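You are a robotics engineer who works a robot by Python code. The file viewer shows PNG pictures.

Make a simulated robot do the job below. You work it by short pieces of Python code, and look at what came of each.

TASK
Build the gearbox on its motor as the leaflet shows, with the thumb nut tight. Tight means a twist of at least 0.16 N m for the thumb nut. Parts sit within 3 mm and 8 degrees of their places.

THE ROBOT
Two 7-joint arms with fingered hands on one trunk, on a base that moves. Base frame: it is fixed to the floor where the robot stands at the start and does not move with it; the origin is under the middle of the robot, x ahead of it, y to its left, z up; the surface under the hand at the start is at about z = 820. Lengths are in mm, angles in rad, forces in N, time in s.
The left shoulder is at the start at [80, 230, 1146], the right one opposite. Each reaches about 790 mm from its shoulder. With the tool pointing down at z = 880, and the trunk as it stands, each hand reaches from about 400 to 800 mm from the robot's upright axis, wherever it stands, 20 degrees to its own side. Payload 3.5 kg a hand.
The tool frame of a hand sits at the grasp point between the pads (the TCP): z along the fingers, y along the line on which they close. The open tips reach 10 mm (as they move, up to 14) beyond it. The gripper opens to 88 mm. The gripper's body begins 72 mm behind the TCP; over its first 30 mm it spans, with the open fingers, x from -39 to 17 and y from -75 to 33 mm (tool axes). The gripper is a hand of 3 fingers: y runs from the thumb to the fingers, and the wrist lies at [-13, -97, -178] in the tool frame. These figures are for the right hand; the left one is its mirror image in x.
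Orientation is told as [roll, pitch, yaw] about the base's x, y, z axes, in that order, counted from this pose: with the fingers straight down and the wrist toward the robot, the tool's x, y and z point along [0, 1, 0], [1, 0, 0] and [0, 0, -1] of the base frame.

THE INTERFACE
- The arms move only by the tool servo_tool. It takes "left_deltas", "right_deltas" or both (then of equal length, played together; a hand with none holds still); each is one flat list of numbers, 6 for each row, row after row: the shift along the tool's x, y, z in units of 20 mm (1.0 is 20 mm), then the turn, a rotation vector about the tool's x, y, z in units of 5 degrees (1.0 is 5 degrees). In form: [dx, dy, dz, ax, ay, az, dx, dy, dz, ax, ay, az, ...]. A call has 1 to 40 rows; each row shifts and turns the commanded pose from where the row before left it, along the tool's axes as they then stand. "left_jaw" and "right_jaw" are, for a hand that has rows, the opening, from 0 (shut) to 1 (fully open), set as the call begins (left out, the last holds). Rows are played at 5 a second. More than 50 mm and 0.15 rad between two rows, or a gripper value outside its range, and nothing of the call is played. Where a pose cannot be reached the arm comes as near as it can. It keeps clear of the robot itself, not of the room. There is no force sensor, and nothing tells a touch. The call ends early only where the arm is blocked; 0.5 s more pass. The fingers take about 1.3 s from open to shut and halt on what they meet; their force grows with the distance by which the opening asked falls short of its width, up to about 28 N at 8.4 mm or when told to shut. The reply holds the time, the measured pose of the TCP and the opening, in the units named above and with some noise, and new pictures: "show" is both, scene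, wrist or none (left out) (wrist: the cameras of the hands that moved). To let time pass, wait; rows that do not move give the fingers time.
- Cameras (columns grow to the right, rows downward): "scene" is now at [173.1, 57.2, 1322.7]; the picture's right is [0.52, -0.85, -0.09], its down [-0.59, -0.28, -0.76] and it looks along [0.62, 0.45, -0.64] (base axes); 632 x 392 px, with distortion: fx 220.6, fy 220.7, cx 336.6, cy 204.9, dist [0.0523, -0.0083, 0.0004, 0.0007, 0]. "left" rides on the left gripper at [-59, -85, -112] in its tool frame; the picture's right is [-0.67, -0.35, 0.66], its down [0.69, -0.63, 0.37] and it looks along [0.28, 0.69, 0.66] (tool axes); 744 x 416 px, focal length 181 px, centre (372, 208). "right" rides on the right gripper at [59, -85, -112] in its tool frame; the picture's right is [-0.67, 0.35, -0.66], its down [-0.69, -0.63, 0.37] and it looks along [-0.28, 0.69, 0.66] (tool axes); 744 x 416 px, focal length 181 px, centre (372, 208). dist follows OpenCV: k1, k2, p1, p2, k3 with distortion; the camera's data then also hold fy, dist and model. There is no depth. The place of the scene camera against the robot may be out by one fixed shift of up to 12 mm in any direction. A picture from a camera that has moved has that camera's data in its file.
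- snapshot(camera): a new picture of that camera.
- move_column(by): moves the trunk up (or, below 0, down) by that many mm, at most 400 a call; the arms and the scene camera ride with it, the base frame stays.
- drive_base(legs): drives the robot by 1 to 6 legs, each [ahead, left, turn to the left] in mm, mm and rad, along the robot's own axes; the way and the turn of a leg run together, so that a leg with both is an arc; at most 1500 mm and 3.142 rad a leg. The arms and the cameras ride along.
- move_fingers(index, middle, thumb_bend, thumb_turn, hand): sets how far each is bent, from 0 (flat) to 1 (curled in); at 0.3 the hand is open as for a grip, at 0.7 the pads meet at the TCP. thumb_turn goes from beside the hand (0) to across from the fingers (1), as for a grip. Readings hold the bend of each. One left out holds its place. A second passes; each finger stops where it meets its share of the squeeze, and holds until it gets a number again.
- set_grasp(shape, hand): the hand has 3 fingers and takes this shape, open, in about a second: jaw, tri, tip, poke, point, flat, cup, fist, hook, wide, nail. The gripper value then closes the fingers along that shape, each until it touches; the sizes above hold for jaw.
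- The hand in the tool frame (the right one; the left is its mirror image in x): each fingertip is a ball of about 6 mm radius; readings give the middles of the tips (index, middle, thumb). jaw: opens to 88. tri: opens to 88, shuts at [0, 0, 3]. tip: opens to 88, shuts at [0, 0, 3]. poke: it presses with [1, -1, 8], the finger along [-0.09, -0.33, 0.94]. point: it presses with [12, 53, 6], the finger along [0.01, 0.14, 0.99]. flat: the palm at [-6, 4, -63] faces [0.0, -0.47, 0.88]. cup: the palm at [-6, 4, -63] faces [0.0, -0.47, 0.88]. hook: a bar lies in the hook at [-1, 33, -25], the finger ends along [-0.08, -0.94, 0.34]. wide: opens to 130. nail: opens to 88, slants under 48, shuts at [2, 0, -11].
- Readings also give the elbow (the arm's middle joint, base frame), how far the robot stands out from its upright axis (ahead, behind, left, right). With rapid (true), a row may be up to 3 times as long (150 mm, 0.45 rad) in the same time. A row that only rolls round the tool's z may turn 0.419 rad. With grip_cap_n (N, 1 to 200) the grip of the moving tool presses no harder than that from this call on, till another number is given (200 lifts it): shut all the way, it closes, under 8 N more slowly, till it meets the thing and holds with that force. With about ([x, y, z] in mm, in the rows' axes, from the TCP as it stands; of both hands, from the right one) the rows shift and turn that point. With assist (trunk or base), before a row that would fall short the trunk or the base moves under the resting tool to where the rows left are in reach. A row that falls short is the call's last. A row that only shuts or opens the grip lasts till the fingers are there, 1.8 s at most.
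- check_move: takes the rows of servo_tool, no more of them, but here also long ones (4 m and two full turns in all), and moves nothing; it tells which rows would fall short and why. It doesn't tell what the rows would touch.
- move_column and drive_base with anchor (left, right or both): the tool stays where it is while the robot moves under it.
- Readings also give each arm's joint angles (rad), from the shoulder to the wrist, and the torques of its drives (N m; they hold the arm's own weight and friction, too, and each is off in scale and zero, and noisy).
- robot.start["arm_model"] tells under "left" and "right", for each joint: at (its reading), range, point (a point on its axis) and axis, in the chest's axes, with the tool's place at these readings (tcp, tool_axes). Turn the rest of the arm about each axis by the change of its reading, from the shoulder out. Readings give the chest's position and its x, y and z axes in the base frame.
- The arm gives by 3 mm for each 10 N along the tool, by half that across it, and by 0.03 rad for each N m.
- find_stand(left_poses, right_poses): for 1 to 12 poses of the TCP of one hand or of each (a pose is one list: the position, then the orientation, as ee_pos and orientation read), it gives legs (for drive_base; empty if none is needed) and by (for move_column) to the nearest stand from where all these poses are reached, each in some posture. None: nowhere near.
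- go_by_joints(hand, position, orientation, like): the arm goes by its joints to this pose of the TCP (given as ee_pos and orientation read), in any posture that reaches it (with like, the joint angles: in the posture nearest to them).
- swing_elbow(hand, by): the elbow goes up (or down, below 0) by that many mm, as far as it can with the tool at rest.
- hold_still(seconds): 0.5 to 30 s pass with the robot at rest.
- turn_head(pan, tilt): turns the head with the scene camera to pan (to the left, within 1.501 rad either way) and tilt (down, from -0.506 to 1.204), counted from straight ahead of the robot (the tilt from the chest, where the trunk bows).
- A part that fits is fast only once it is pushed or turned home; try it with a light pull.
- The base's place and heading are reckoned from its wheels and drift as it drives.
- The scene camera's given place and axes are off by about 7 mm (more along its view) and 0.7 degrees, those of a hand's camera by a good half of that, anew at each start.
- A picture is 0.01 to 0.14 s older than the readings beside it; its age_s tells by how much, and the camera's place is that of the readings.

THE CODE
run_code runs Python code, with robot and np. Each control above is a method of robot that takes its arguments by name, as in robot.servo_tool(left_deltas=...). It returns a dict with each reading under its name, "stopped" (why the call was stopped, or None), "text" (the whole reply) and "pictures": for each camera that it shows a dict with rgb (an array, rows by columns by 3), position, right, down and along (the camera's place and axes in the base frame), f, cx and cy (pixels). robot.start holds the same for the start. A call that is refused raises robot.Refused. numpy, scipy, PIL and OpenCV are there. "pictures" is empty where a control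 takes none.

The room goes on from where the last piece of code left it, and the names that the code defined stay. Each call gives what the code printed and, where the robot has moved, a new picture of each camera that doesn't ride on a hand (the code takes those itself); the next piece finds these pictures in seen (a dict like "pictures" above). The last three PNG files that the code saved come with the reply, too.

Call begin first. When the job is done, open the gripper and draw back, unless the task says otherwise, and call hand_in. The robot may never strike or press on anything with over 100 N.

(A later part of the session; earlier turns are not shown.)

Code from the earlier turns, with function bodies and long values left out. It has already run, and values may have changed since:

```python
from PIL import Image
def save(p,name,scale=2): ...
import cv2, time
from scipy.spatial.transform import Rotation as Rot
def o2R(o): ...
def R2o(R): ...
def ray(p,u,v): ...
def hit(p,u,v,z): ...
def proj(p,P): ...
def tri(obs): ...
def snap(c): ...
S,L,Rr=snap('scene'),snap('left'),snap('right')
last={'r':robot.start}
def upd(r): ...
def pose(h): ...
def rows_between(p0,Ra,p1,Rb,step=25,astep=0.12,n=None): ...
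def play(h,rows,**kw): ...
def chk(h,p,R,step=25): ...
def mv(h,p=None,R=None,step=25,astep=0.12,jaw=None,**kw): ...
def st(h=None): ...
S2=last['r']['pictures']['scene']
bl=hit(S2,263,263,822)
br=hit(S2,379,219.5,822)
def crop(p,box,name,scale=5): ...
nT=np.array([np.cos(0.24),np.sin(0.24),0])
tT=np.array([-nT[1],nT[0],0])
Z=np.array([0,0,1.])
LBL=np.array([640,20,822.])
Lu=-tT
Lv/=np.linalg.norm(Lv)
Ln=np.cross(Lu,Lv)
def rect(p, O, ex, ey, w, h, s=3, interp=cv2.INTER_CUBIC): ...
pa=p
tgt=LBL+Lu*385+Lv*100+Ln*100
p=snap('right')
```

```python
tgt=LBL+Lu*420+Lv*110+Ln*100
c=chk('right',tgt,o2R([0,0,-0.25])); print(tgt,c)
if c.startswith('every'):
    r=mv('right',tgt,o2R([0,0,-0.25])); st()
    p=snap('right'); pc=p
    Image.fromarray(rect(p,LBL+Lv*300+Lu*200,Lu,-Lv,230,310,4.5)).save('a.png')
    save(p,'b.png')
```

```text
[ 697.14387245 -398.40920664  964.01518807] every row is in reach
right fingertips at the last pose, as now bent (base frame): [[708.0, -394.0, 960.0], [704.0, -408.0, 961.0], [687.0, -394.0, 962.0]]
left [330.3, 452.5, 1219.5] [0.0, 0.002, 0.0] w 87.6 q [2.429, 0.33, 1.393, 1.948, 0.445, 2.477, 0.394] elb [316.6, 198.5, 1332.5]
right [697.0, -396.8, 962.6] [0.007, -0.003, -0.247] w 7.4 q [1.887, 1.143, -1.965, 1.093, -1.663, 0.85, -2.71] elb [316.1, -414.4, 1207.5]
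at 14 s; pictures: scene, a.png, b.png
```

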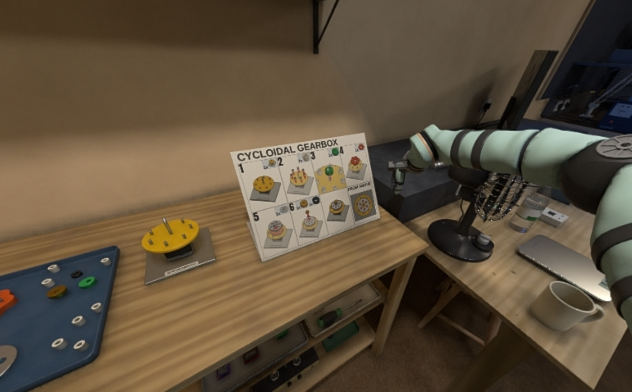

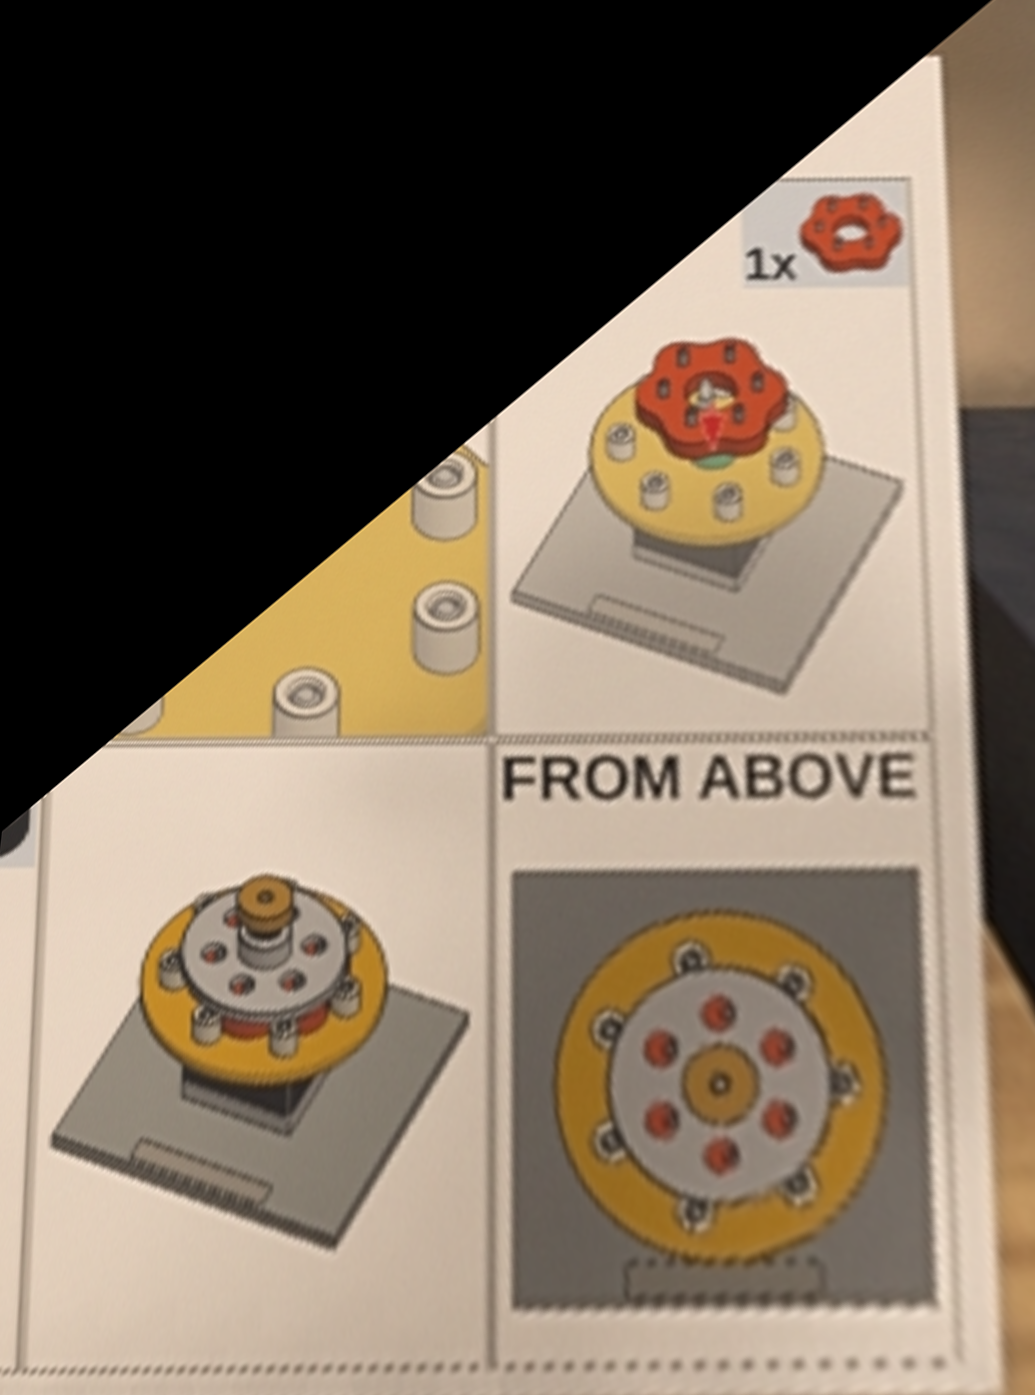

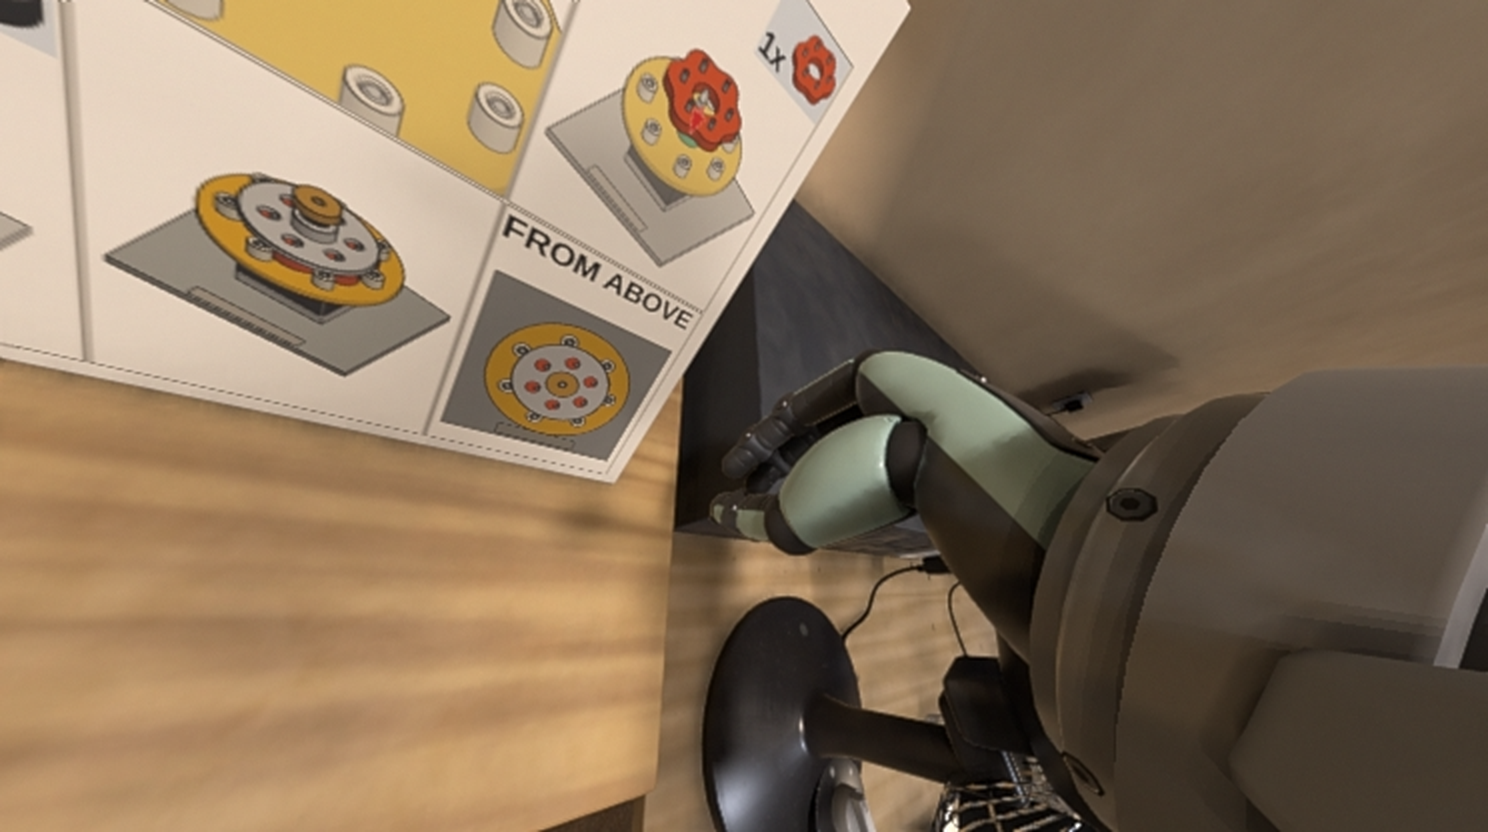

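```python
def T(P): P=np.array(P); return np.round([P@nT,P@tT,P[2]],1)
def B(u,v,z): return nT*u+tT*v+Z*z
r=mv('right',[560,-300,1020],o2R([0,0,-0.1]))
r=mv('right',[430,-180,1060],o2R([0,0,0]));st()
print('caster',tri([(Rr,143,321),(L,603,291)]))
for z in (0,100,200,300): print(z,hit(Rr,180,338,z),hit(Rr,143,321,z),hit(Rr,226,364,z))
print('leg foot',T(hit(S,295,358,0)),T(hit(Rr,90,244,0)))
print('wall foot',T(hit(S,266,391,0)),T(hit(S,286,350,0)),T(hit(Rr,2,286,0)),T(hit(Rr,68,243,0)),T(hit(L,580,407,0)))
print('table corner',T(tri([(S,216,261),(L,455,326)])[0]))
print('shelf corner',T(hit(L,145,117,1400)),T(hit(L,145,117,1500)))
print('bracket end',tri([(S2,316,58),(Rr,513,124)]))
r=upd(robot.turn_head(pan=1.0,tilt=0.8)); save(r['pictures']['scene'],'a.png',2)
```

```text
left [330.8, 452.3, 1218.5] [0.0, 0.002, 0.0] w 87.6 q [2.428, 0.33, 1.393, 1.944, 0.445, 2.477, 0.396] elb [313.7, 197.6, 1334.3]
right [433.4, -176.1, 1059.7] [-0.009, -0.002, -0.003] w 7.4 q [2.489, 1.408, -1.953, 2.377, -2.107, 1.349, -2.032] elb [219.8, -440.1, 1311.8]
caster (array([209.34155855, 178.98774644, -48.81442241]), [2.6, 2.6])
0 [214.04543415  22.1978781    0.        ] [210.95536843 174.56532234   0.        ] [ 204.75628057 -209.51047817    0.        ]
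100 [222.24038985  26.39939544 100.        ] [219.39298674 166.80143649 100.        ] [ 213.68071275 -187.11292216  100.        ]
200 [230.43534555  30.60091279 200.        ] [227.83060505 159.03755065 200.        ] [ 222.60514494 -164.71536616  200.        ]
300 [238.63030124  34.80243014 300.        ] [236.26822336 151.27366481 300.        ] [ 231.52957712 -142.31781015  300.        ]
leg foot [441.2 449.2   0. ] [449.1 432.2   0. ]
wall foot [287.6 524.8   0. ] [459.9 511.5   0. ] [268.2 490.7   0. ] [431.6 477.7   0. ] [ 93.6 582.6   0. ]
table corner [418.7 478.2 847.5]
shelf corner [ 656.8  409.6 1400. ] [1116.2  529.8 1500. ]
bracket end (array([1164.85396051, -252.94930069, 1286.66384574]), [0.4, 0.4])
at 20 s; pictures: scene, a.png
```

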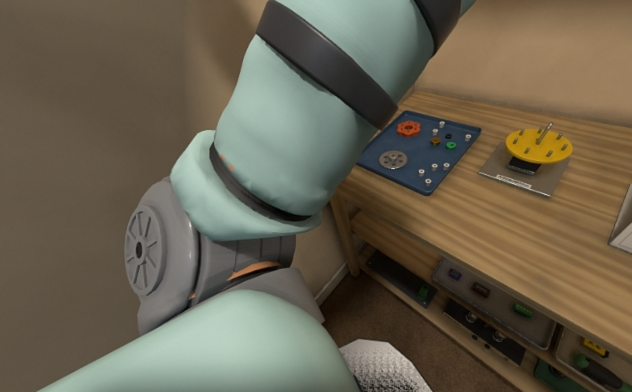

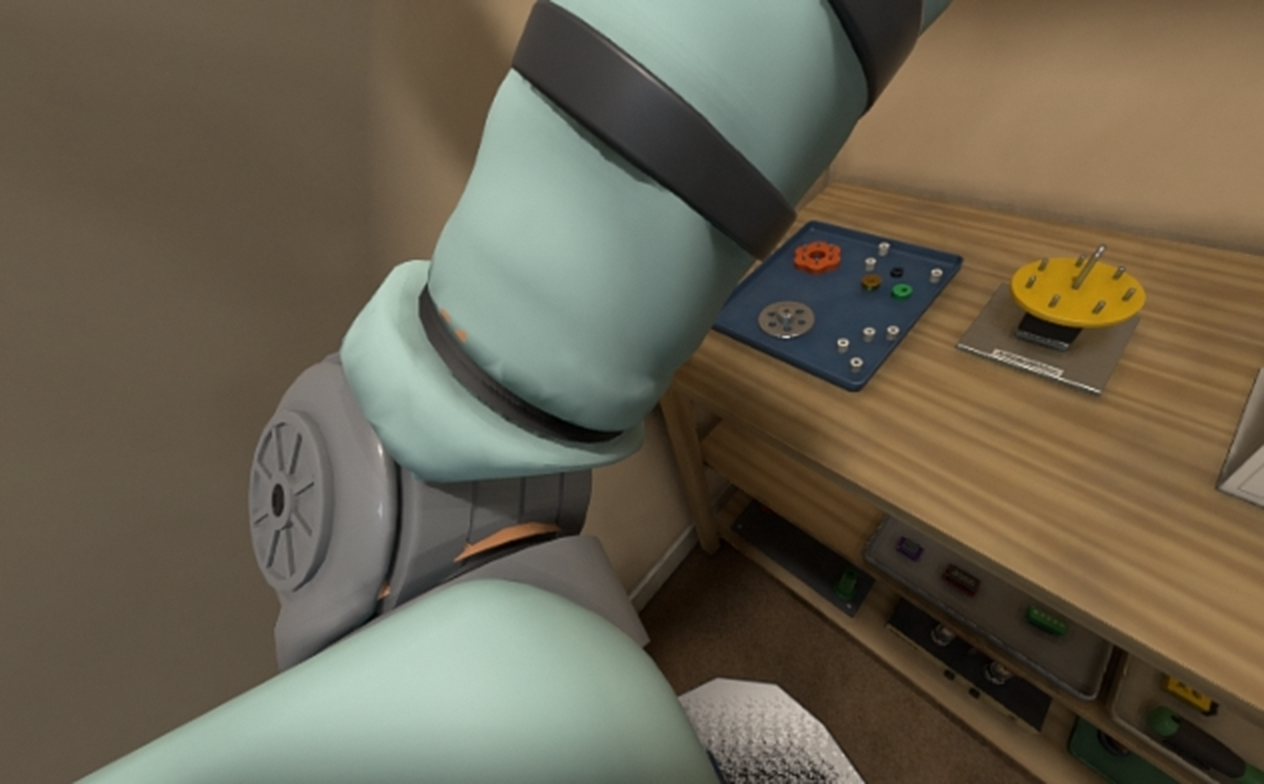

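```python
def go(h,p=None,R=None,**kw):
    p0,Ra=pose(h)
    p=p0 if p is None else np.array(p,float); R=Ra if R is None else R
    c=chk(h,p,R)
    if not c.startswith('every'):
        print('NOT MOVED',c); raise RuntimeError('unreachable')
    return mv(h,p,R,**kw)
go('left',[430,330,1150],o2R([0,0,0]));st('left')
go('left',[480,200,1080],o2R([0,0,0]));st('left')
print(last['r']['stands out'])
upd(robot.turn_head(pan=0.2,tilt=0.75))
r=upd(robot.drive_base(legs=[[150,16,0.236]])); print(r['text'])
```

```text
NOT MOVED left hand would fall short: row 4, 7 (row 4: the arm would meet the robot's body; short by 9.0 mm and 0.0 rad; another posture of the arm reaches the last pose; with assist the robot looks for a place from which the rows are in reach)
left fingertips at the last pose, as now bent (base frame): [[478.0, 325.0, 1149.0], [479.0, 339.0, 1148.0], [379.0, 330.0, 1150.0]]
Traceback (most recent call last):
  File "code9", line 9, in <module>
    go('left',[430,330,1150],o2R([0,0,0]));st('left')
    ~~^^^^^^^^^^^^^^^^^^^^^^^^^^^^^^^^^^^^
  File "code9", line 7, in go
    print('NOT MOVED',c); raise RuntimeError('unreachable')
                          ^^^^^^^^^^^^^^^^^^^^^^^^^^^^^^^^^
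RuntimeError: unreachable
at 20 s; pictures: scene
```

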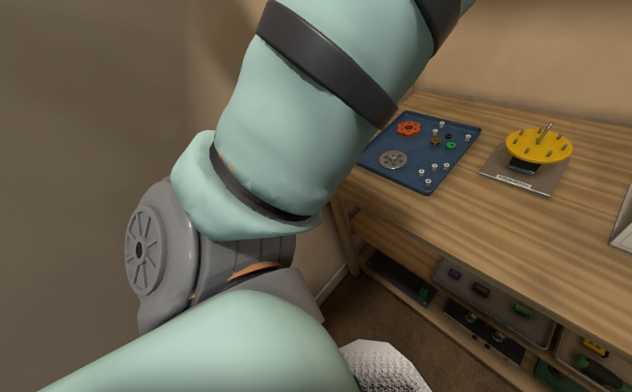

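```python
from scipy.optimize import least_squares
AM=robot.start['arm_model']
def chest(r=None):
    r=r or last['r']; return np.array(r['chest position'],float),np.array(r['chest axes'],float).T
def fk(h,q,ch=None):
    m=AM[h]; c,C=ch or chest()
    Rr_=np.eye(3); t=np.zeros(3); pts=[]
    for i in range(7):
        a=np.array(m['axis'][i]);a=a/np.linalg.norm(a); p=np.array(m['point'][i])
        pts.append(Rr_@p+t)
        Ri=Rot.from_rotvec(a*(q[i]-m['at'][i])).as_matrix()
        t=Rr_@(p-Ri@p)+t; Rr_=Rr_@Ri
    P=Rr_@np.array(m['tcp'])+t; R=Rr_@np.array(m['tool_axes']).T
    return c+C@P, C@R, np.array([c+C@x for x in pts])
def ik(h,P,R,q0,ch=None,w=1.0):
    lo,hi=np.array(AM[h]['range']).T
    def f(q):
        p,Rq,_=fk(h,q,ch); return np.r_[p-P,200*Rot.from_matrix(R.T@Rq).as_rotvec(),w*(q-q0)]
    s=least_squares(f,np.clip(q0,lo+1e-3,hi-1e-3),bounds=(lo,hi)); return s.x,np.linalg.norm(s.fun[:6])
np.set_printoptions(precision=2,suppress=True,linewidth=150)
for h in ('left','right'):
    p,R,pts=fk(h,last['r'][h+'_joint angles']); print(p,R2o(R),pts[3],pose(h)[0])
q0=np.array(last['r']['left_joint angles'])
qm=np.array([2.2,1.0,1.7,2.0,2.0,1.3,2.2])
for P in ([480,200,1080],[520,150,1080],[550,250,1080]):
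    q1,e=ik('left',np.array(P,float),o2R([0,0,0]),qm); print(P,q1,e)
    for s in np.linspace(0,1,6):
        p,R,pts=fk('left',q0+(q1-q0)*s); print('  ',T(p),T(pts[3]),T(pts[5]),R[:,2])
```

```text
[ 326.99  451.8  1221.7 ] [ 0. -0. -0.] [ 312.77  197.15 1334.88] [ 330.8  452.6 1218.5]
[ 430.69 -176.67 1062.66] [-0.01 -0.   -0.  ] [ 218.12 -441.77 1309.98] [ 433.8 -176.5 1059.2]
[480, 200, 1080] [ 2.81 -0.4   2.43  2.16  1.33  1.31  1.62] 0.008179451378114773
   [ 425.   361.1 1221.7] [ 350.7  117.2 1334.9] [ 333.8  396.6 1399.4] [ 0.  0. -1.]
   [ 459.3  307.9 1198.2] [ 327.2   75.9 1336.9] [ 374.5  356.6 1376. ] [-0.01 -0.03 -1.  ]
   [ 487.2  248.8 1174.1] [ 298.7   36.7 1333.6] [ 406.5  302.3 1352.5] [-0.02 -0.04 -1.  ]
   [ 506.1  187.2 1147.4] [ 266.     0.7 1324.2] [ 425.9  239.5 1326.4] [-0.02 -0.04 -1.  ]
   [ 514.7  128.7 1116.3] [ 230.8  -30.9 1308. ] [ 431.   174.9 1295.3] [-0.02 -0.02 -1.  ]
   [ 513.8   80.2 1080. ] [ 194.7  -57.  1284.8] [ 422.8  115.6 1257.9] [-0.  0. -1.]
[520, 150, 1080] [ 2.84 -0.4   2.56  1.98  1.31  1.16  1.89] 0.01044531750311607
   [ 425.   361.1 1221.7] [ 350.7  117.2 1334.9] [ 333.8  396.6 1399.4] [ 0.  0. -1.]
   [ 464.6  306.  1197.9] [ 326.3   75.8 1337.8] [ 386.2  353.8 1378.8] [-0.04 -0.04 -1.  ]
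   [ 499.9  241.1 1174.6] [ 296.5   36.4 1335.2] [ 428.1  290.8 1357.8] [-0.07 -0.03 -1.  ]
   [ 526.3  168.1 1149.3] [ 262.5    0.1 1326.1] [ 453.7  214.4 1333. ] [-0.07 -0.02 -1.  ]
   [ 540.2   92.3 1118.6] [ 225.8  -31.7 1309.7] [ 460.6  133.6 1300.6] [-0.05 -0.   -1.  ]
   [ 540.8   22.1 1080. ] [ 188.2  -57.9 1285.9] [ 449.8   57.6 1257.9] [-0. -0. -1.]
[550, 250, 1080] [ 2.53 -0.24  2.24  1.89  1.34  1.37  1.61] 0.005350437079322243
   [ 425.   361.1 1221.7] [ 350.7  117.2 1334.9] [ 333.8  396.6 1399.4] [ 0.  0. -1.]
   [ 465.3  325.6 1199.2] [ 341.6   85.  1327.7] [ 384.   364.2 1381. ] [-0.04  0.   -1.  ]
   [ 505.6  283.  1174.6] [ 329.6   53.7 1317.8] [ 428.5  320.4 1358.6] [-0.06  0.02 -1.  ]
   [ 542.9  232.2 1147.1] [ 314.6   23.8 1305.3] [ 464.6  267.5 1331. ] [-0.06  0.03 -1.  ]
   [ 573.3  174.2 1115.9] [ 297.    -4.2 1289.9] [ 489.8  208.7 1297.6] [-0.04  0.03 -1.  ]
   [ 593.7  112.1 1080. ] [ 276.8  -29.5 1271.8] [ 502.7  147.6 1257.9] [ 0.  0. -1.]
at 20 s; pictures: none, as the robot has not moved
```

```python
qm=np.array([2.2,1.0,-1.7,2.0,-2.0,1.3,-2.2])
for P in ([480,100,1080],[520,150,1080],[450,50,1150]):
    q1,e=ik('left',np.array(P,float),o2R([0,0,0]),qm); print(P,q1,e)
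    for s in np.linspace(0,1,9):
        p,R,pts=fk('left',q0+(q1-q0)*s); print('  ',T(p),T(pts[3]),T(pts[5]),R[:,2])
# self motion family at a further-out pose
P=np.array([520,400,1200.])
q,e=ik('left',P,o2R([0,0,0]),q0); print(q,e)
for k in range(25):
    qq=q.copy(); qq[2]-=0.25
    lo,hi=np.array(AM['left']['range']).T
    s=least_squares(lambda x:np.r_[fk('left',x)[0]-P,200*Rot.from_matrix(o2R([0,0,0]).T@fk('left',x)[1]).as_rotvec(),20*(x[2]-qq[2]),0.5*(x-q)],np.clip(q,lo+1e-3,hi-1e-3),bounds=(lo,hi)); q=s.x
    print(q,round(np.linalg.norm(s.fun[:6]),1),T(fk('left',q)[2][3]))
    if q[2]<-2.2: break
```

```text
[480, 100, 1080] [ 2.32  1.12 -1.72  2.1  -2.1   1.44 -2.05] 0.00248281702044474
   [ 425.   361.1 1221.7] [ 350.7  117.2 1334.9] [ 333.8  396.6 1399.4] [ 0.  0. -1.]
   [ 274.2  415.8 1258.7] [ 350.5  142.  1344.4] [ 236.2  381.3 1455. ] [-0.35  0.23 -0.91]
   [ 122.9  378.2 1298.2] [ 349.8  163.6 1350.4] [ 156.6  323.6 1490.7] [-0.67  0.18 -0.72]
   [  24.   261.1 1323.4] [ 350.2  183.  1352.8] [ 112.2  236.8 1504.5] [-0.82 -0.04 -0.57]
   [  10.4  108.7 1322.7] [ 352.4  201.7 1351.4] [ 111.7  140.1 1495.7] [-0.81 -0.29 -0.51]
   [  82.7  -25.2 1292.1] [ 356.5  221.4 1346.3] [ 154.3   54.9 1464.3] [-0.67 -0.47 -0.58]
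   [ 213.7  -99.  1235.1] [ 361.4  243.6 1337.6] [ 229.    -0.4 1411.8] [-0.44 -0.51 -0.74]
   [ 362.7  -94.3 1160.6] [ 365.4  269.4 1325.7] [ 317.7  -13.6 1341.3] [-0.19 -0.35 -0.92]
   [ 490.  -17. 1080.] [ 366.3  298.8 1311.2] [ 399.    18.3 1257.9] [-0.  0. -1.]
[520, 150, 1080] [ 2.27  1.22 -1.76  2.   -2.07  1.36 -2.22] 0.0010364390753249018
   [ 425.   361.1 1221.7] [ 350.7  117.2 1334.9] [ 333.8  396.6 1399.4] [ 0.  0. -1.]
   [ 271.7  420.9 1259.9] [ 352.4  145.8 1343.4] [ 237.5  383.7 1456.4] [-0.37  0.25 -0.9 ]
   [ 117.2  383.1 1305.2] [ 353.2  171.2 1348.1] [ 161.1  326.4 1495. ] [-0.7   0.19 -0.68]
   [  19.9  260.3 1339.3] [ 354.6  194.3 1348.9] [ 122.9  239.1 1512.9] [-0.87 -0.04 -0.5 ]
   [  15.9  101.  1346.7] [ 357.4  216.8 1345.7] [ 132.   142.8 1507.8] [-0.85 -0.31 -0.43]
   [ 104.3  -35.3 1319.5] [ 361.3  240.4 1338.4] [ 186.1   60.7 1478.4] [-0.69 -0.52 -0.5 ]
   [ 252.9 -102.1 1258.7] [ 365.   266.6 1327.2] [ 272.    12.8 1424.9] [-0.44 -0.58 -0.69]
   [ 413.6  -79.8 1173.9] [ 366.4  296.2 1312.5] [ 368.1   11.2 1349.5] [-0.17 -0.4  -0.9 ]
   [ 540.8   22.1 1080. ] [ 363.4  328.9 1295. ] [ 449.7   57.4 1257.9] [-0.  0. -1.]
[450, 50, 1150] [ 2.49  1.01 -1.65  1.99 -1.94  1.58 -2.12] 0.0021394971056759274
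   [ 425.   361.1 1221.7] [ 350.7  117.2 1334.9] [ 333.8  396.6 1399.4] [ 0.  0. -1.]
   [ 284.4  414.7 1265.1] [ 345.5  137.8 1348.3] [ 237.4  379.8 1459.4] [-0.31  0.26 -0.91]
   [ 137.1  388.2 1305.7] [ 340.1  155.5 1358.4] [ 154.3  324.8 1497.6] [-0.61  0.27 -0.74]
   [  28.2  287.3 1329.7] [ 336.  171. 1365.] [ 100.7  242.  1513.7] [-0.79  0.1  -0.6 ]
   [  -8.5  144.7 1329.5] [ 334.3  185.6 1368.2] [  86.7  147.3 1508.8] [-0.82 -0.13 -0.55]
   [  37.3    5.8 1305.1] [ 335.2  200.8 1368.1] [ 114.6   58.7 1485.1] [-0.72 -0.32 -0.61]
   [ 150.9  -88.  1261.3] [ 338.2  218.2 1365. ] [ 178.5   -6.8 1445.2] [-0.51 -0.41 -0.76]
   [ 300.7 -110.9 1206.5] [ 342.1  238.8 1359. ] [ 265.5  -36.2 1391.8] [-0.24 -0.3  -0.92]
   [ 449.   -58.4 1150. ] [ 345.2  263.1 1350.4] [ 358.   -23.1 1327.9] [-0.  0. -1.]
[1.94 0.2  1.2  1.58 0.85 2.84 0.79] 0.007857319111459015
[1.93 0.21 1.19 1.58 0.83 2.86 0.77] 0.6 [ 416.3  100.  1193.4]
[1.93 0.21 1.19 1.58 0.83 2.86 0.77] 0.6 [ 416.3  100.  1193.3]
[1.93 0.21 1.19 1.58 0.83 2.86 0.77] 0.6 [ 416.3  100.  1193.3]
[1.93 0.21 1.19 1.58 0.83 2.86 0.77] 0.6 [ 416.3  100.  1193.3]
[1.93 0.21 1.19 1.58 0.83 2.86 0.77] 0.6 [ 416.3  100.  1193.3]
[1.93 0.21 1.19 1.58 0.83 2.86 0.77] 0.6 [ 416.3  100.  1193.3]
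[1.93 0.21 1.19 1.58 0.83 2.86 0.77] 0.6 [ 416.3  100.  1193.3]
[1.93 0.21 1.19 1.58 0.83 2.86 0.77] 0.6 [ 416.3  100.  1193.3]
[1.93 0.21 1.19 1.58 0.83 2.86 0.77] 0.6 [ 416.3  100.  1193.3]
[1.93 0.21 1.19 1.58 0.83 2.86 0.77] 0.6 [ 416.3  100.  1193.3]
[1.93 0.21 1.19 1.58 0.83 2.86 0.77] 0.6 [ 416.3  100.  1193.3]
[1.93 0.21 1.19 1.58 0.83 2.86 0.77] 0.6 [ 416.3  100.  1193.3]
[1.93 0.21 1.19 1.58 0.83 2.86 0.77] 0.6 [ 416.3  100.  1193.3]
[1.93 0.21 1.19 1.58 0.83 2.86 0.77] 0.6 [ 416.3  100.  1193.3]
[1.93 0.21 1.19 1.58 0.83 2.86 0.77] 0.6 [ 416.3  100.  1193.3]
[1.93 0.21 1.19 1.58 0.83 2.86 0.77] 0.6 [ 416.3  100.  1193.3]
[1.93 0.21 1.19 1.58 0.83 2.86 0.77] 0.6 [ 416.3  100.  1193.3]
[1.93 0.21 1.19 1.58 0.83 2.86 0.77] 0.6 [ 416.3  100.  1193.3]
[1.93 0.21 1.19 1.58 0.83 2.86 0.77] 0.6 [ 416.3  100.  1193.3]
[1.93 0.21 1.19 1.58 0.83 2.86 0.77] 0.6 [ 416.3  100.  1193.3]
[1.93 0.21 1.19 1.58 0.83 2.86 0.77] 0.6 [ 416.3  100.  1193.3]
[1.93 0.21 1.19 1.58 0.83 2.86 0.77] 0.6 [ 416.3  100.  1193.3]
[1.93 0.21 1.19 1.58 0.83 2.86 0.77] 0.6 [ 416.3  100.  1193.3]
[1.93 0.21 1.19 1.58 0.83 2.86 0.77] 0.6 [ 416.3  100.  1193.3]
[1.93 0.21 1.19 1.58 0.83 2.86 0.77] 0.6 [ 416.3  100.  1193.3]
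at 20 s; pictures: none, as the robot has not moved
```

```python
for uv in [(593,388),(565,325),(458,245),(405,248)]: print(uv,hit(S2,*uv,750),hit(S2,*uv,780))
print('leg',hit(S2,470,392,0),hit(S2,470,392,300), hit(Rr,310,368,0))
print('mug edge', tri([(S2,458,240),(Rr,435,330)]))
r=upd(robot.turn_head(pan=-1.2,tilt=0.9)); save(r['pictures']['scene'],'a.png',2); S3=r['pictures']['scene']
```

```text
(593, 388) [ 196.02 -638.58  750.  ] [ 195.62 -607.33  780.  ]
(565, 325) [ 306.27 -729.42  750.  ] [ 300.17 -693.48  780.  ]
(458, 245) [ 615.51 -666.53  750.  ] [ 593.45 -633.84  780.  ]
(405, 248) [ 648.85 -464.08  750.  ] [ 625.07 -441.84  780.  ]
leg [ 346.06 -817.88    0.  ] [ 310.48 -641.05  300.  ] [ 333.61 -623.35    0.  ]
mug edge (array([ 604.42, -640.37,  784.49]), [5.7, 5.7])
at 22 s; pictures: scene, a.png
```

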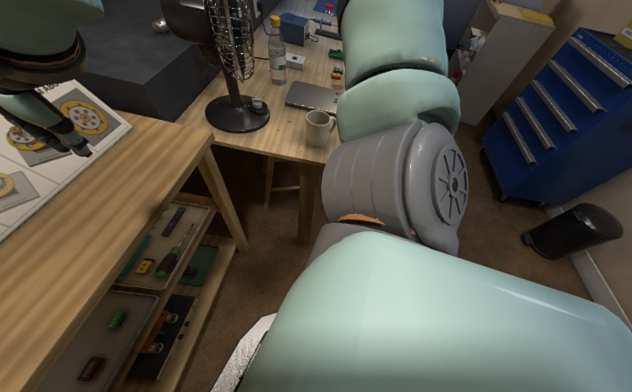

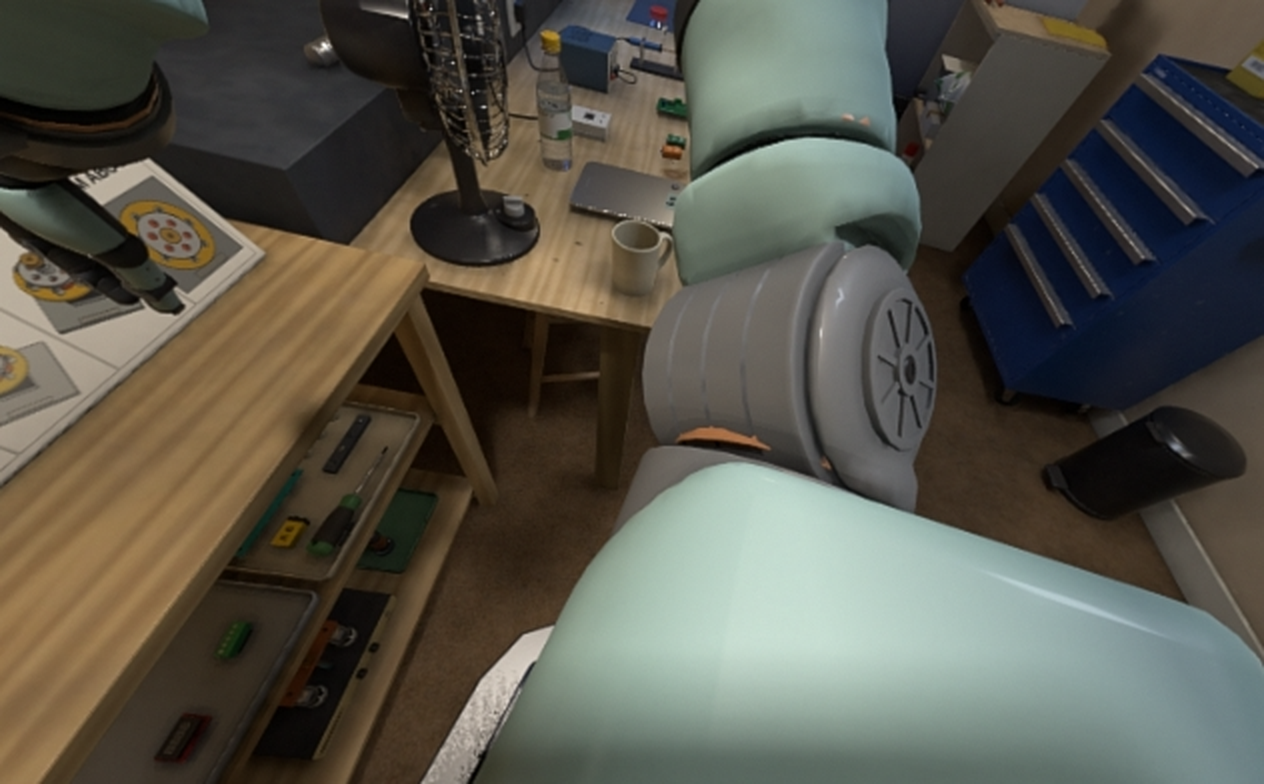

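```python
upd(robot.turn_head(pan=0.3,tilt=0.6))
r=upd(robot.drive_base(legs=[[0,0,-0.35]])); print(r['robot x, y, heading']); st()
P=np.array([490,0,1160.]); Rg=o2R([0,0,-0.35])
q1,e=ik('left',P,Rg,np.array([2.3,1.2,-1.7,2.0,-2.0,1.4,-2.2])); print(q1,e)
try:
    r=upd(robot.go_by_joints(hand='left',position=list(P),orientation=[0,0,-0.35],like=[float(x) for x in q1])); print(r['text'])
except robot.Refused as ex: print('refused',ex)
```

```text
[2.7, -3.2, -0.35]
left [465.8, 311.5, 1217.0] [0.0, 0.001, -0.353] w 87.6 q [2.428, 0.33, 1.393, 1.944, 0.445, 2.477, 0.396] elb [363.0, 79.1, 1332.3]
right [347.5, -315.2, 1060.3] [-0.007, 0.0, -0.355] w 7.4 q [2.489, 1.41, -1.955, 2.374, -2.107, 1.347, -2.035] elb [53.1, -488.9, 1308.7]
[ 2.47  1.38 -1.69  2.08 -1.94  1.58 -2.4 ] 0.002027669782279868
refused it found no way there; nothing moved
at 26 s; pictures: scene
```

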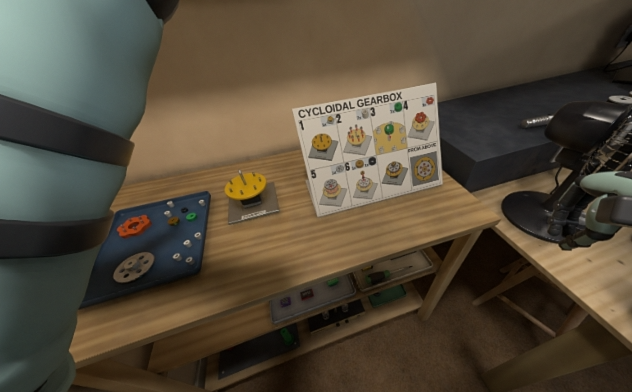

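```python
def rel(P):
    x,y,th=last['r']['robot x, y, heading']; c,s=np.cos(th),np.sin(th); d=np.array(P)-[x,y,0]
    return np.array([c*d[0]+s*d[1],-s*d[0]+c*d[1],d[2]])
q0=np.array(last['r']['left_joint angles'])
P=np.array([560,20,1120.]); Rg=o2R([0,0,-0.35])
qe,e=ik('left',P,Rg,np.array([2.3,1.2,-1.7,2.0,1.1,-1.4,0.9])); print(qe,e)
N=9
lo,hi=np.array(AM['left']['range']).T
init=np.linspace(q0,qe,N+2)[1:-1]
s_=np.sin(np.linspace(0,np.pi,N+2)[1:-1]); init[:,0]-=1.1*s_; init[:,3]-=0.3*s_
ch=chest()
def f(x):
    Q=np.vstack([q0,x.reshape(N,7),qe]); res=[(np.diff(Q,axis=0)*[100,100,100,100,60,60,40]).ravel()]
    for q in Q[1:-1]:
        p,R,pts=fk('left',q,ch); p=rel(p); el=rel(pts[3])
        res.append([max(0,p[0]-620),max(0,400-p[0]),max(0,p[1]-450),max(0,150-p[1]),max(0,p[2]-1330),max(0,1130-p[2]),3*max(0,215-el[1]),2*max(0,1000-el[2])])
    return np.concatenate(res)
s=least_squares(f,init.ravel(),bounds=(np.tile(lo+.1,N),np.tile(hi-.1,N)),max_nfev=40)
Q=np.vstack([q0,s.x.reshape(N,7),qe])
for q in Q:
    p,R,pts=fk('left',q); print(q,T(p),'elb',rel(pts[3]).round(),T(pts[3]),R[:,2])
```

```text
[ 2.33  1.4  -1.77  1.96  1.96 -1.39  1.46] 0.00596311186853174
[2.43 0.33 1.39 1.94 0.45 2.48 0.4 ] [ 522.5  192.7 1220.9] elb [ 309.  198. 1334.] [ 368.6  -10.6 1334.3] [ 0. -0. -1.]
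[2.13 0.33 0.99 1.8  0.8  2.69 0.79] [ 590.6  157.6 1311.8] elb [ 355.  213. 1264.] [ 415.2  -23.7 1264.1] [ 0.28  0.13 -0.95]
[1.84 0.34 0.62 1.72 1.06 2.52 0.98] [ 619.7  126.8 1330.9] elb [ 380.  231. 1186.] [ 445.9  -23.4 1185.7] [ 0.21  0.6  -0.77]
[1.56 0.44 0.26 1.64 1.3  2.26 1.13] [ 653.3   99.8 1331.8] elb [ 382.  274. 1111.] [ 471.7   11.6 1110.6] [ 0.08  0.94 -0.32]
[ 1.35  0.56 -0.13  1.59  1.52  1.93  1.25] [ 680.6   24.3 1332.5] elb [ 365.  318. 1059.] [ 482.6   57.2 1058.7] [0.08 0.94 0.34]
[ 1.26  0.74 -0.52  1.58  1.68  1.47  1.33] [ 673.7  -93.8 1333.4] elb [ 345.  365. 1047.] [ 491.3  107.7 1047.2] [0.09 0.4  0.91]
[ 1.34  0.98 -0.84  1.62  1.73  0.91  1.36] [ 613.9 -206.4 1332.9] elb [ 327.  411. 1093.] [ 502.   156.3 1093. ] [-0.12 -0.41  0.91]
[ 1.56  1.25 -1.06  1.65  1.79  0.38  1.41] [ 600.8 -227.7 1330.5] elb [ 289.  452. 1169.] [ 493.7  210.6 1168.8] [-0.19 -0.87  0.45]
[ 1.79  1.4  -1.31  1.7   1.84 -0.22  1.42] [ 599.8 -226.9 1246. ] elb [ 257.  466. 1217.] [ 474.4  240.1 1217.3] [-0.11 -0.97 -0.24]
[ 2.06  1.41 -1.54  1.83  1.89 -0.82  1.44] [ 560.9 -198.1 1157.4] elb [ 247.  455. 1256.] [ 460.3  237.3 1256. ] [-0.11 -0.6  -0.79]
[ 2.33  1.4  -1.77  1.96  1.96 -1.39  1.46] [ 548.7 -113.7 1120. ] elb [ 231.  443. 1294.] [ 440.1  236.  1293.9] [ 0.  0. -1.]
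at 26 s; pictures: none, as the robot has not moved
```

```python
def goq(h,q):
    p,R,_=fk(h,q)
    r=upd(robot.go_by_joints(hand=h,position=[float(x) for x in p],orientation=[float(x) for x in R2o(R)],like=[float(x) for x in q]))
    return r
for q in Q[1:]:
    try: r=goq('left',q)
    except robot.Refused as ex: print('refused',ex); break
    qn=np.array(r['left_joint angles']); print(qn,np.abs(qn-q).max().round(2),T(r['left_ee_pos']))
    if r['stopped'] or np.abs(qn-q).max()>0.6: break
st()
```

```text
[2.28 0.25 1.13 1.8  0.92 2.34 1.  ] 0.35 [ 592.7  157.6 1310.1]
refused it found no way there; nothing moved
left [538.2, 294.0, 1310.1] [0.147, -0.274, -0.055] w 87.7 q [2.279, 0.253, 1.129, 1.805, 0.922, 2.342, 0.998] elb [379.8, 55.1, 1292.9]
right [347.0, -315.1, 1060.6] [-0.007, 0.0, -0.355] w 7.4 q [2.498, 1.415, -1.951, 2.375, -2.101, 1.354, -2.04] elb [51.7, -489.5, 1310.6]
at 27 s; pictures: scene
```

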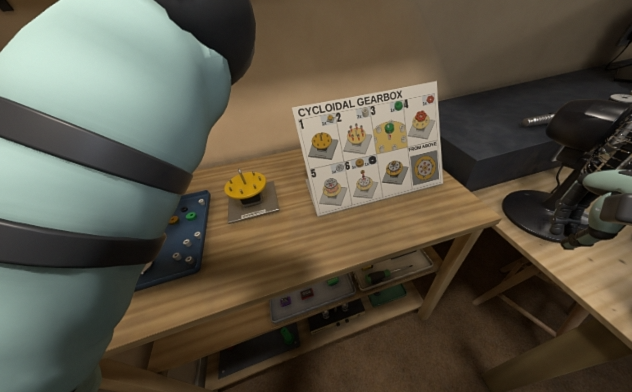

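```python
def plan(q0,qe,N=8):
    init=np.linspace(q0,qe,N+2)[1:-1]
    s_=np.sin(np.linspace(0,np.pi,N+2)[1:-1]); init[:,0]-=1.1*s_
    q6=np.linspace(q0[5],qe[5],N+2)[1:-1]
    ch=chest()
    def f(x):
        Q=np.vstack([q0,x.reshape(N,7),qe]); res=[(np.diff(Q,axis=0)*[100,100,100,100,60,60,40]).ravel(),300*(Q[1:-1,5]-q6)]
        for q in Q[1:-1]:
            p,R,pts=fk('left',q,ch); pr=rel(p); el=rel(pts[3]); t=T(p)
            t=np.array([p@nT,p@tT,p[2]])
            res.append([max(0,t[0]-680),max(0,400-pr[0]),max(0,t[1]-300),max(0,120-pr[1]),max(0,p[2]-1350),max(0,1130-p[2]),3*max(0,225-el[1]),2*max(0,970-el[2])])
        return np.concatenate(res)
    s=least_squares(f,init.ravel(),bounds=(np.tile(lo+.1,N),np.tile(hi-.1,N)),max_nfev=40)
    Q=np.vstack([q0,s.x.reshape(N,7),qe])
    for q in Q:
        p,R,pts=fk('left',q); print(q,T(p),'elb',rel(pts[3]).round(),T(pts[3]),R[:,2])
    return Q
Q=plan(np.array(last['r']['left_joint angles']),qe)
zs=hit(S2,316,6,1460); print('shelf',T(zs),T(hit(Rr,616,146,1460)),T(hit(L,145,117,1460)))
```

```text
[2.28 0.25 1.13 1.8  0.92 2.34 1.  ] [ 588.3  159.3 1312.6] elb [ 335.  182. 1293.] [ 381.8  -38.2 1292.8] [ 0.28  0.13 -0.95]
[1.86 0.31 0.78 1.68 1.12 1.93 1.15] [ 627.  214. 1326.] elb [ 381.  225. 1185.] [ 443.8  -28.2 1184.6] [-0.04  0.79 -0.62]
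[1.48 0.32 0.43 1.57 1.28 1.52 1.3 ] [ 674.9  142.3 1353.4] elb [ 381.  254. 1071.] [ 460.1   -4.  1070.8] [-0.16  0.98  0.15]
[ 1.22  0.39 -0.    1.51  1.39  1.1   1.38] [ 684.5  -38.  1357.2] elb [ 357.  286. 1002.] [ 458.1   36.5 1001.6] [-0.03  0.53  0.84]
[ 1.22  0.62 -0.36  1.46  1.51  0.68  1.4 ] [ 650.  -187.7 1353.1] elb [ 349.  342. 1021.] [ 482.    86.7 1020.5] [-0.09 -0.21  0.97]
[ 1.38  0.89 -0.64  1.47  1.59  0.27  1.42] [ 604.5 -261.9 1350.5] elb [ 342.  392. 1092.] [ 503.6  132.6 1092.4] [-0.23 -0.76  0.61]
[ 1.58  1.15 -0.92  1.5   1.67 -0.15  1.44] [ 612.4 -269.4 1303.6] elb [ 312.  431. 1163.] [ 500.5  182.  1163.1] [-0.14 -0.99  0.04]
[ 1.81  1.28 -1.21  1.63  1.75 -0.56  1.44] [ 593.1 -255.3 1228.2] elb [ 286.  442. 1215.] [ 485.3  205.5 1215.4] [-0.08 -0.86 -0.5 ]
[ 2.07  1.34 -1.49  1.79  1.85 -0.98  1.45] [ 560.  -207.6 1158.4] elb [ 264.  441. 1258.] [ 466.1  216.7 1258. ] [-0.05 -0.49 -0.87]
[ 2.33  1.4  -1.77  1.96  1.96 -1.39  1.46] [ 550.5 -113.5 1116. ] elb [ 233.  443. 1291.] [ 442.   235.9 1290.6] [-0.  0. -1.]
shelf [1389.4 -682.1 1460. ] [ 924.4 -674.1 1460. ] [ 932.5  481.7 1460. ]
at 27 s; pictures: none, as the robot has not moved
```

```python
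for q in Q[1:]:
    try: r=goq('left',q)
    except robot.Refused as ex: print('refused',ex); break
    qn=np.array(r['left_joint angles']); print(qn,np.abs(qn-q).max().round(2),T(r['left_ee_pos']))
    if r['stopped'] or np.abs(qn-q).max()>0.7: break
st()
```

```text
refused it found no way there; nothing moved
left [538.2, 294.0, 1310.1] [0.147, -0.274, -0.055] w 87.7 q [2.279, 0.253, 1.129, 1.805, 0.922, 2.342, 0.998] elb [379.8, 55.1, 1292.9]
right [347.0, -315.1, 1060.6] [-0.007, 0.0, -0.355] w 7.4 q [2.498, 1.415, -1.951, 2.375, -2.101, 1.354, -2.04] elb [51.7, -489.5, 1310.6]
at 27 s; pictures: scene
```

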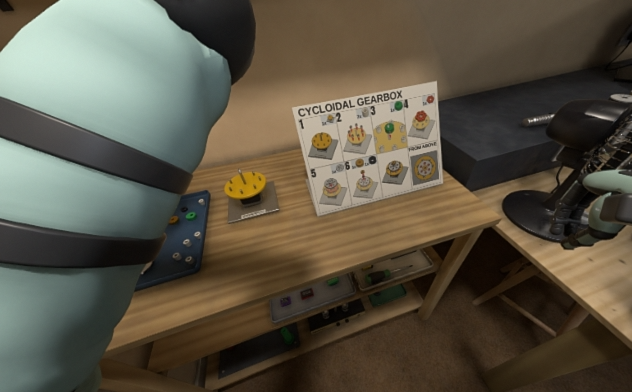

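```python
def rows_path(h,poses,step=30,astep=0.13):
    p0,Ra=pose(h); rows=[]
    for p,R in poses:
        rows+=rows_between(p0,Ra,np.array(p,float),R,step,astep); p0,Ra=np.array(p,float),R
    return rows
def chk_rows(h,rows): return robot.check_move(**{h+'_deltas':[float(x) for row in rows for x in row]})['text']
for k in (2,3,4,5):
    rows=rows_path('left',[fk('left',q)[:2] for q in Q[1:k]])
    print(k,len(rows),chk_rows('left',rows[:40]))
```

```text
2 7 every row is in reach
left fingertips at the last pose, as now bent (base frame): [[606.0, 361.0, 1327.0], [604.0, 370.0, 1338.0], [507.0, 351.0, 1322.0]]
3 14 every row is in reach
left fingertips at the last pose, as now bent (base frame): [[668.0, 308.0, 1352.0], [669.0, 307.0, 1366.0], [570.0, 291.0, 1354.0]]
4 21 every row is in reach
left fingertips at the last pose, as now bent (base frame): [[720.0, 132.0, 1359.0], [721.0, 121.0, 1368.0], [621.0, 124.0, 1360.0]]
5 28 every row is in reach
left fingertips at the last pose, as now bent (base frame): [[721.0, -27.0, 1363.0], [722.0, -41.0, 1361.0], [623.0, -26.0, 1353.0]]
at 27 s; pictures: scene
```

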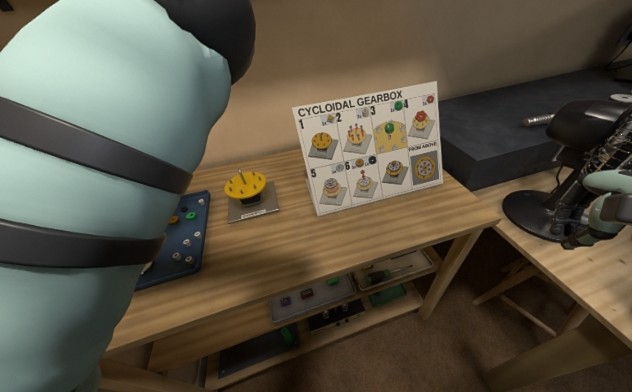

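```python
for q in Q[1:5]:
    p,R,pts=fk('left',q)
    r=go('left',p,R,step=30,astep=0.13)
    qn=np.array(r['left_joint angles']); print(qn,np.abs(qn-q).max().round(2),T(r['left_ee_pos']),rel(r['left_elbow']),rel(pts[3]))
```

```text
[1.81 0.33 0.75 1.71 1.13 1.99 1.12] 0.06 [ 626.9  212.4 1327.2] [ 379.11  234.33 1185.6 ] [ 381.16  224.72 1184.58]
[1.46 0.37 0.38 1.59 1.3  1.59 1.26] 0.07 [ 668.8  146.3 1367.3] [ 379.14  268.28 1082.9 ] [ 378.82  253.91 1083.87]
[ 1.22  0.43 -0.03  1.52  1.43  1.13  1.35] 0.04 [ 680.5  -34.1 1374.6] [ 353.62  294.65 1018.7 ] [ 355.41  286.41 1014.59]
[ 1.21  0.6  -0.32  1.48  1.52  0.65  1.36] 0.04 [ 646.  -184.8 1368.5] [ 346.57  336.67 1029.  ] [ 347.26  341.34 1033.45]
at 36 s; pictures: scene
```

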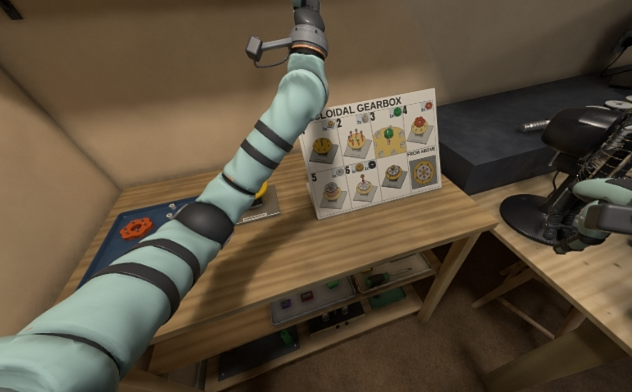

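```python
for q in Q[5:]:
    p,R,pts=fk('left',q)
    r=go('left',p,R,step=30,astep=0.13)
    qn=np.array(r['left_joint angles']); print(qn,np.abs(qn-q).max().round(2),T(r['left_ee_pos']),rel(r['left_elbow']),rel(pts[3]))
print(r['text'])
```

```text
[ 1.33  0.83 -0.52  1.48  1.68  0.17  1.3 ] 0.12 [ 598.1 -260.9 1365.4] [ 342.96  384.72 1089.1 ] [ 339.12  391.53 1105.2 ]
[ 1.72  1.22 -1.12  1.52  1.87 -0.04  1.3 ] 0.21 [ 608.4 -265.2 1320.7] [ 297.98  433.07 1202.7 ] [ 308.47  431.21 1175.47]
[ 1.89  1.3  -1.32  1.64  1.78 -0.5   1.42] 0.11 [ 591.2 -255.2 1237.1] [ 276.07  443.32 1239.4 ] [ 283.75  441.39 1223.75]
[ 2.08  1.35 -1.48  1.81  1.85 -1.    1.48] 0.03 [ 557.  -205.8 1170.2] [ 258.37  444.02 1266.5 ] [ 259.3   440.86 1268.54]
[ 2.21  1.41 -1.59  1.97  1.97 -1.49  1.49] 0.18 [ 549.2 -112.1 1128.2] [ 234.65  448.72 1284.  ] [ 230.12  443.3  1298.11]
t: 45.7
left_ee_pos: [560.1, 21.7, 1128.2]
left_orientation: [-0.001, -0.004, -0.355]
left_gripper_width: 87.7
left_shape: jaw
left_bend: [0.3, 0.3, 0.3, 0.97]
left_fingertips: [[-5.0, 49.1, 1.9], [8.6, 49.5, 3.2], [0.0, -49.6, 0.7]]
left_joint angles: [2.206, 1.414, -1.593, 1.967, 1.97, -1.491, 1.491]
left_joint torques: [9.13, -0.35, 5.36, -2.95, -0.33, 0.13, 0.05]
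left_elbow: [376.4, 338.6, 1284.0]
right_ee_pos: [347.5, -315.2, 1060.3]
right_orientation: [-0.007, 0.0, -0.355]
right_gripper_width: 7.4
right_shape: jaw
right_bend: [0.66, 0.66, 0.67, 1.0]
right_fingertips: [[5.3, 9.8, 4.4], [-8.6, 10.1, 2.4], [0.2, -9.7, 1.8]]
right_joint angles: [2.468, 1.405, -1.955, 2.375, -2.122, 1.339, -2.021]
right_joint torques: [7.82, -0.31, 4.21, -2.71, -0.27, -0.2, -0.08]
right_elbow: [53.6, -491.2, 1310.5]
left joints allow a turn about the tool's z of: [1.571, -1.571]
trunk travel left (down, up): [-200.0, 255.0]
robot x, y, heading: [2.8, -3.2, -0.348]
stands out: [582.0, 265.0, 522.0, 514.0]
chest position: [24.5, -8.4, 1119.4]
chest axes: [[0.9244, -0.3388, -0.1755], [0.3441, 0.9389, -0.0001], [0.1648, -0.0603, 0.9845]]
head pan, tilt: [0.298, 0.602]
at 46 s; pictures: scene
```

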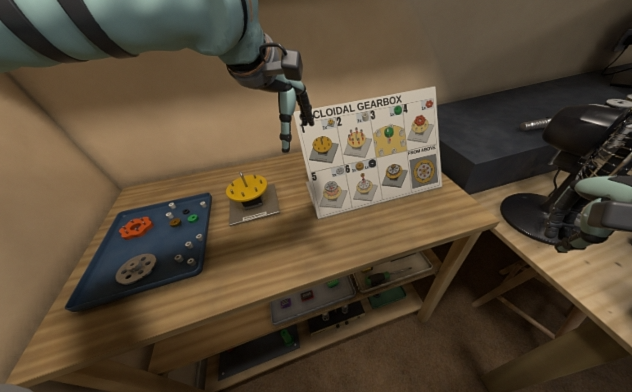

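```python
d=rel(B(80,-80,0)); print(d)
r=upd(robot.drive_base(legs=[[float(d[0]),float(d[1]),0],[0,0,0.588]])); print(r['robot x, y, heading'],T(r['left_elbow']))
d=rel(B(160,-80,0)); print(d)
r=upd(robot.drive_base(legs=[[float(d[0]),float(d[1]),0.24-r['robot x, y, heading'][2]]])); print(r['robot x, y, heading'],T(r['left_elbow']),r['stands out'])
r=upd(robot.turn_head(pan=0.35,tilt=0.7)); S4=r['pictures']['scene']; save(S4,'a.png',2.5); st()
save(snap('left'),'b.png');save(snap('right'),'c.png')
```

```text
[107.22 -20.13   0.  ]
[93.8, -54.2, 0.238] [ 315.6  373.8 1283.5]
[81.78 -4.89  0.  ]
[174.1, -38.9, 0.241] [ 396.4  369.4 1285.7] [582.0, 254.0, 522.0, 514.0]
left [627.5, 289.2, 1128.5] [-0.004, -0.005, 0.236] w 87.7 q [2.204, 1.415, -1.593, 1.965, 1.972, -1.491, 1.487] elb [297.2, 453.0, 1285.7]
right [638.3, -109.0, 1060.0] [-0.006, -0.002, 0.237] w 7.4 q [2.468, 1.405, -1.955, 2.375, -2.122, 1.339, -2.021] elb [490.6, -416.5, 1313.9]
at 51 s; pictures: scene, a.png, b.png, c.png
```

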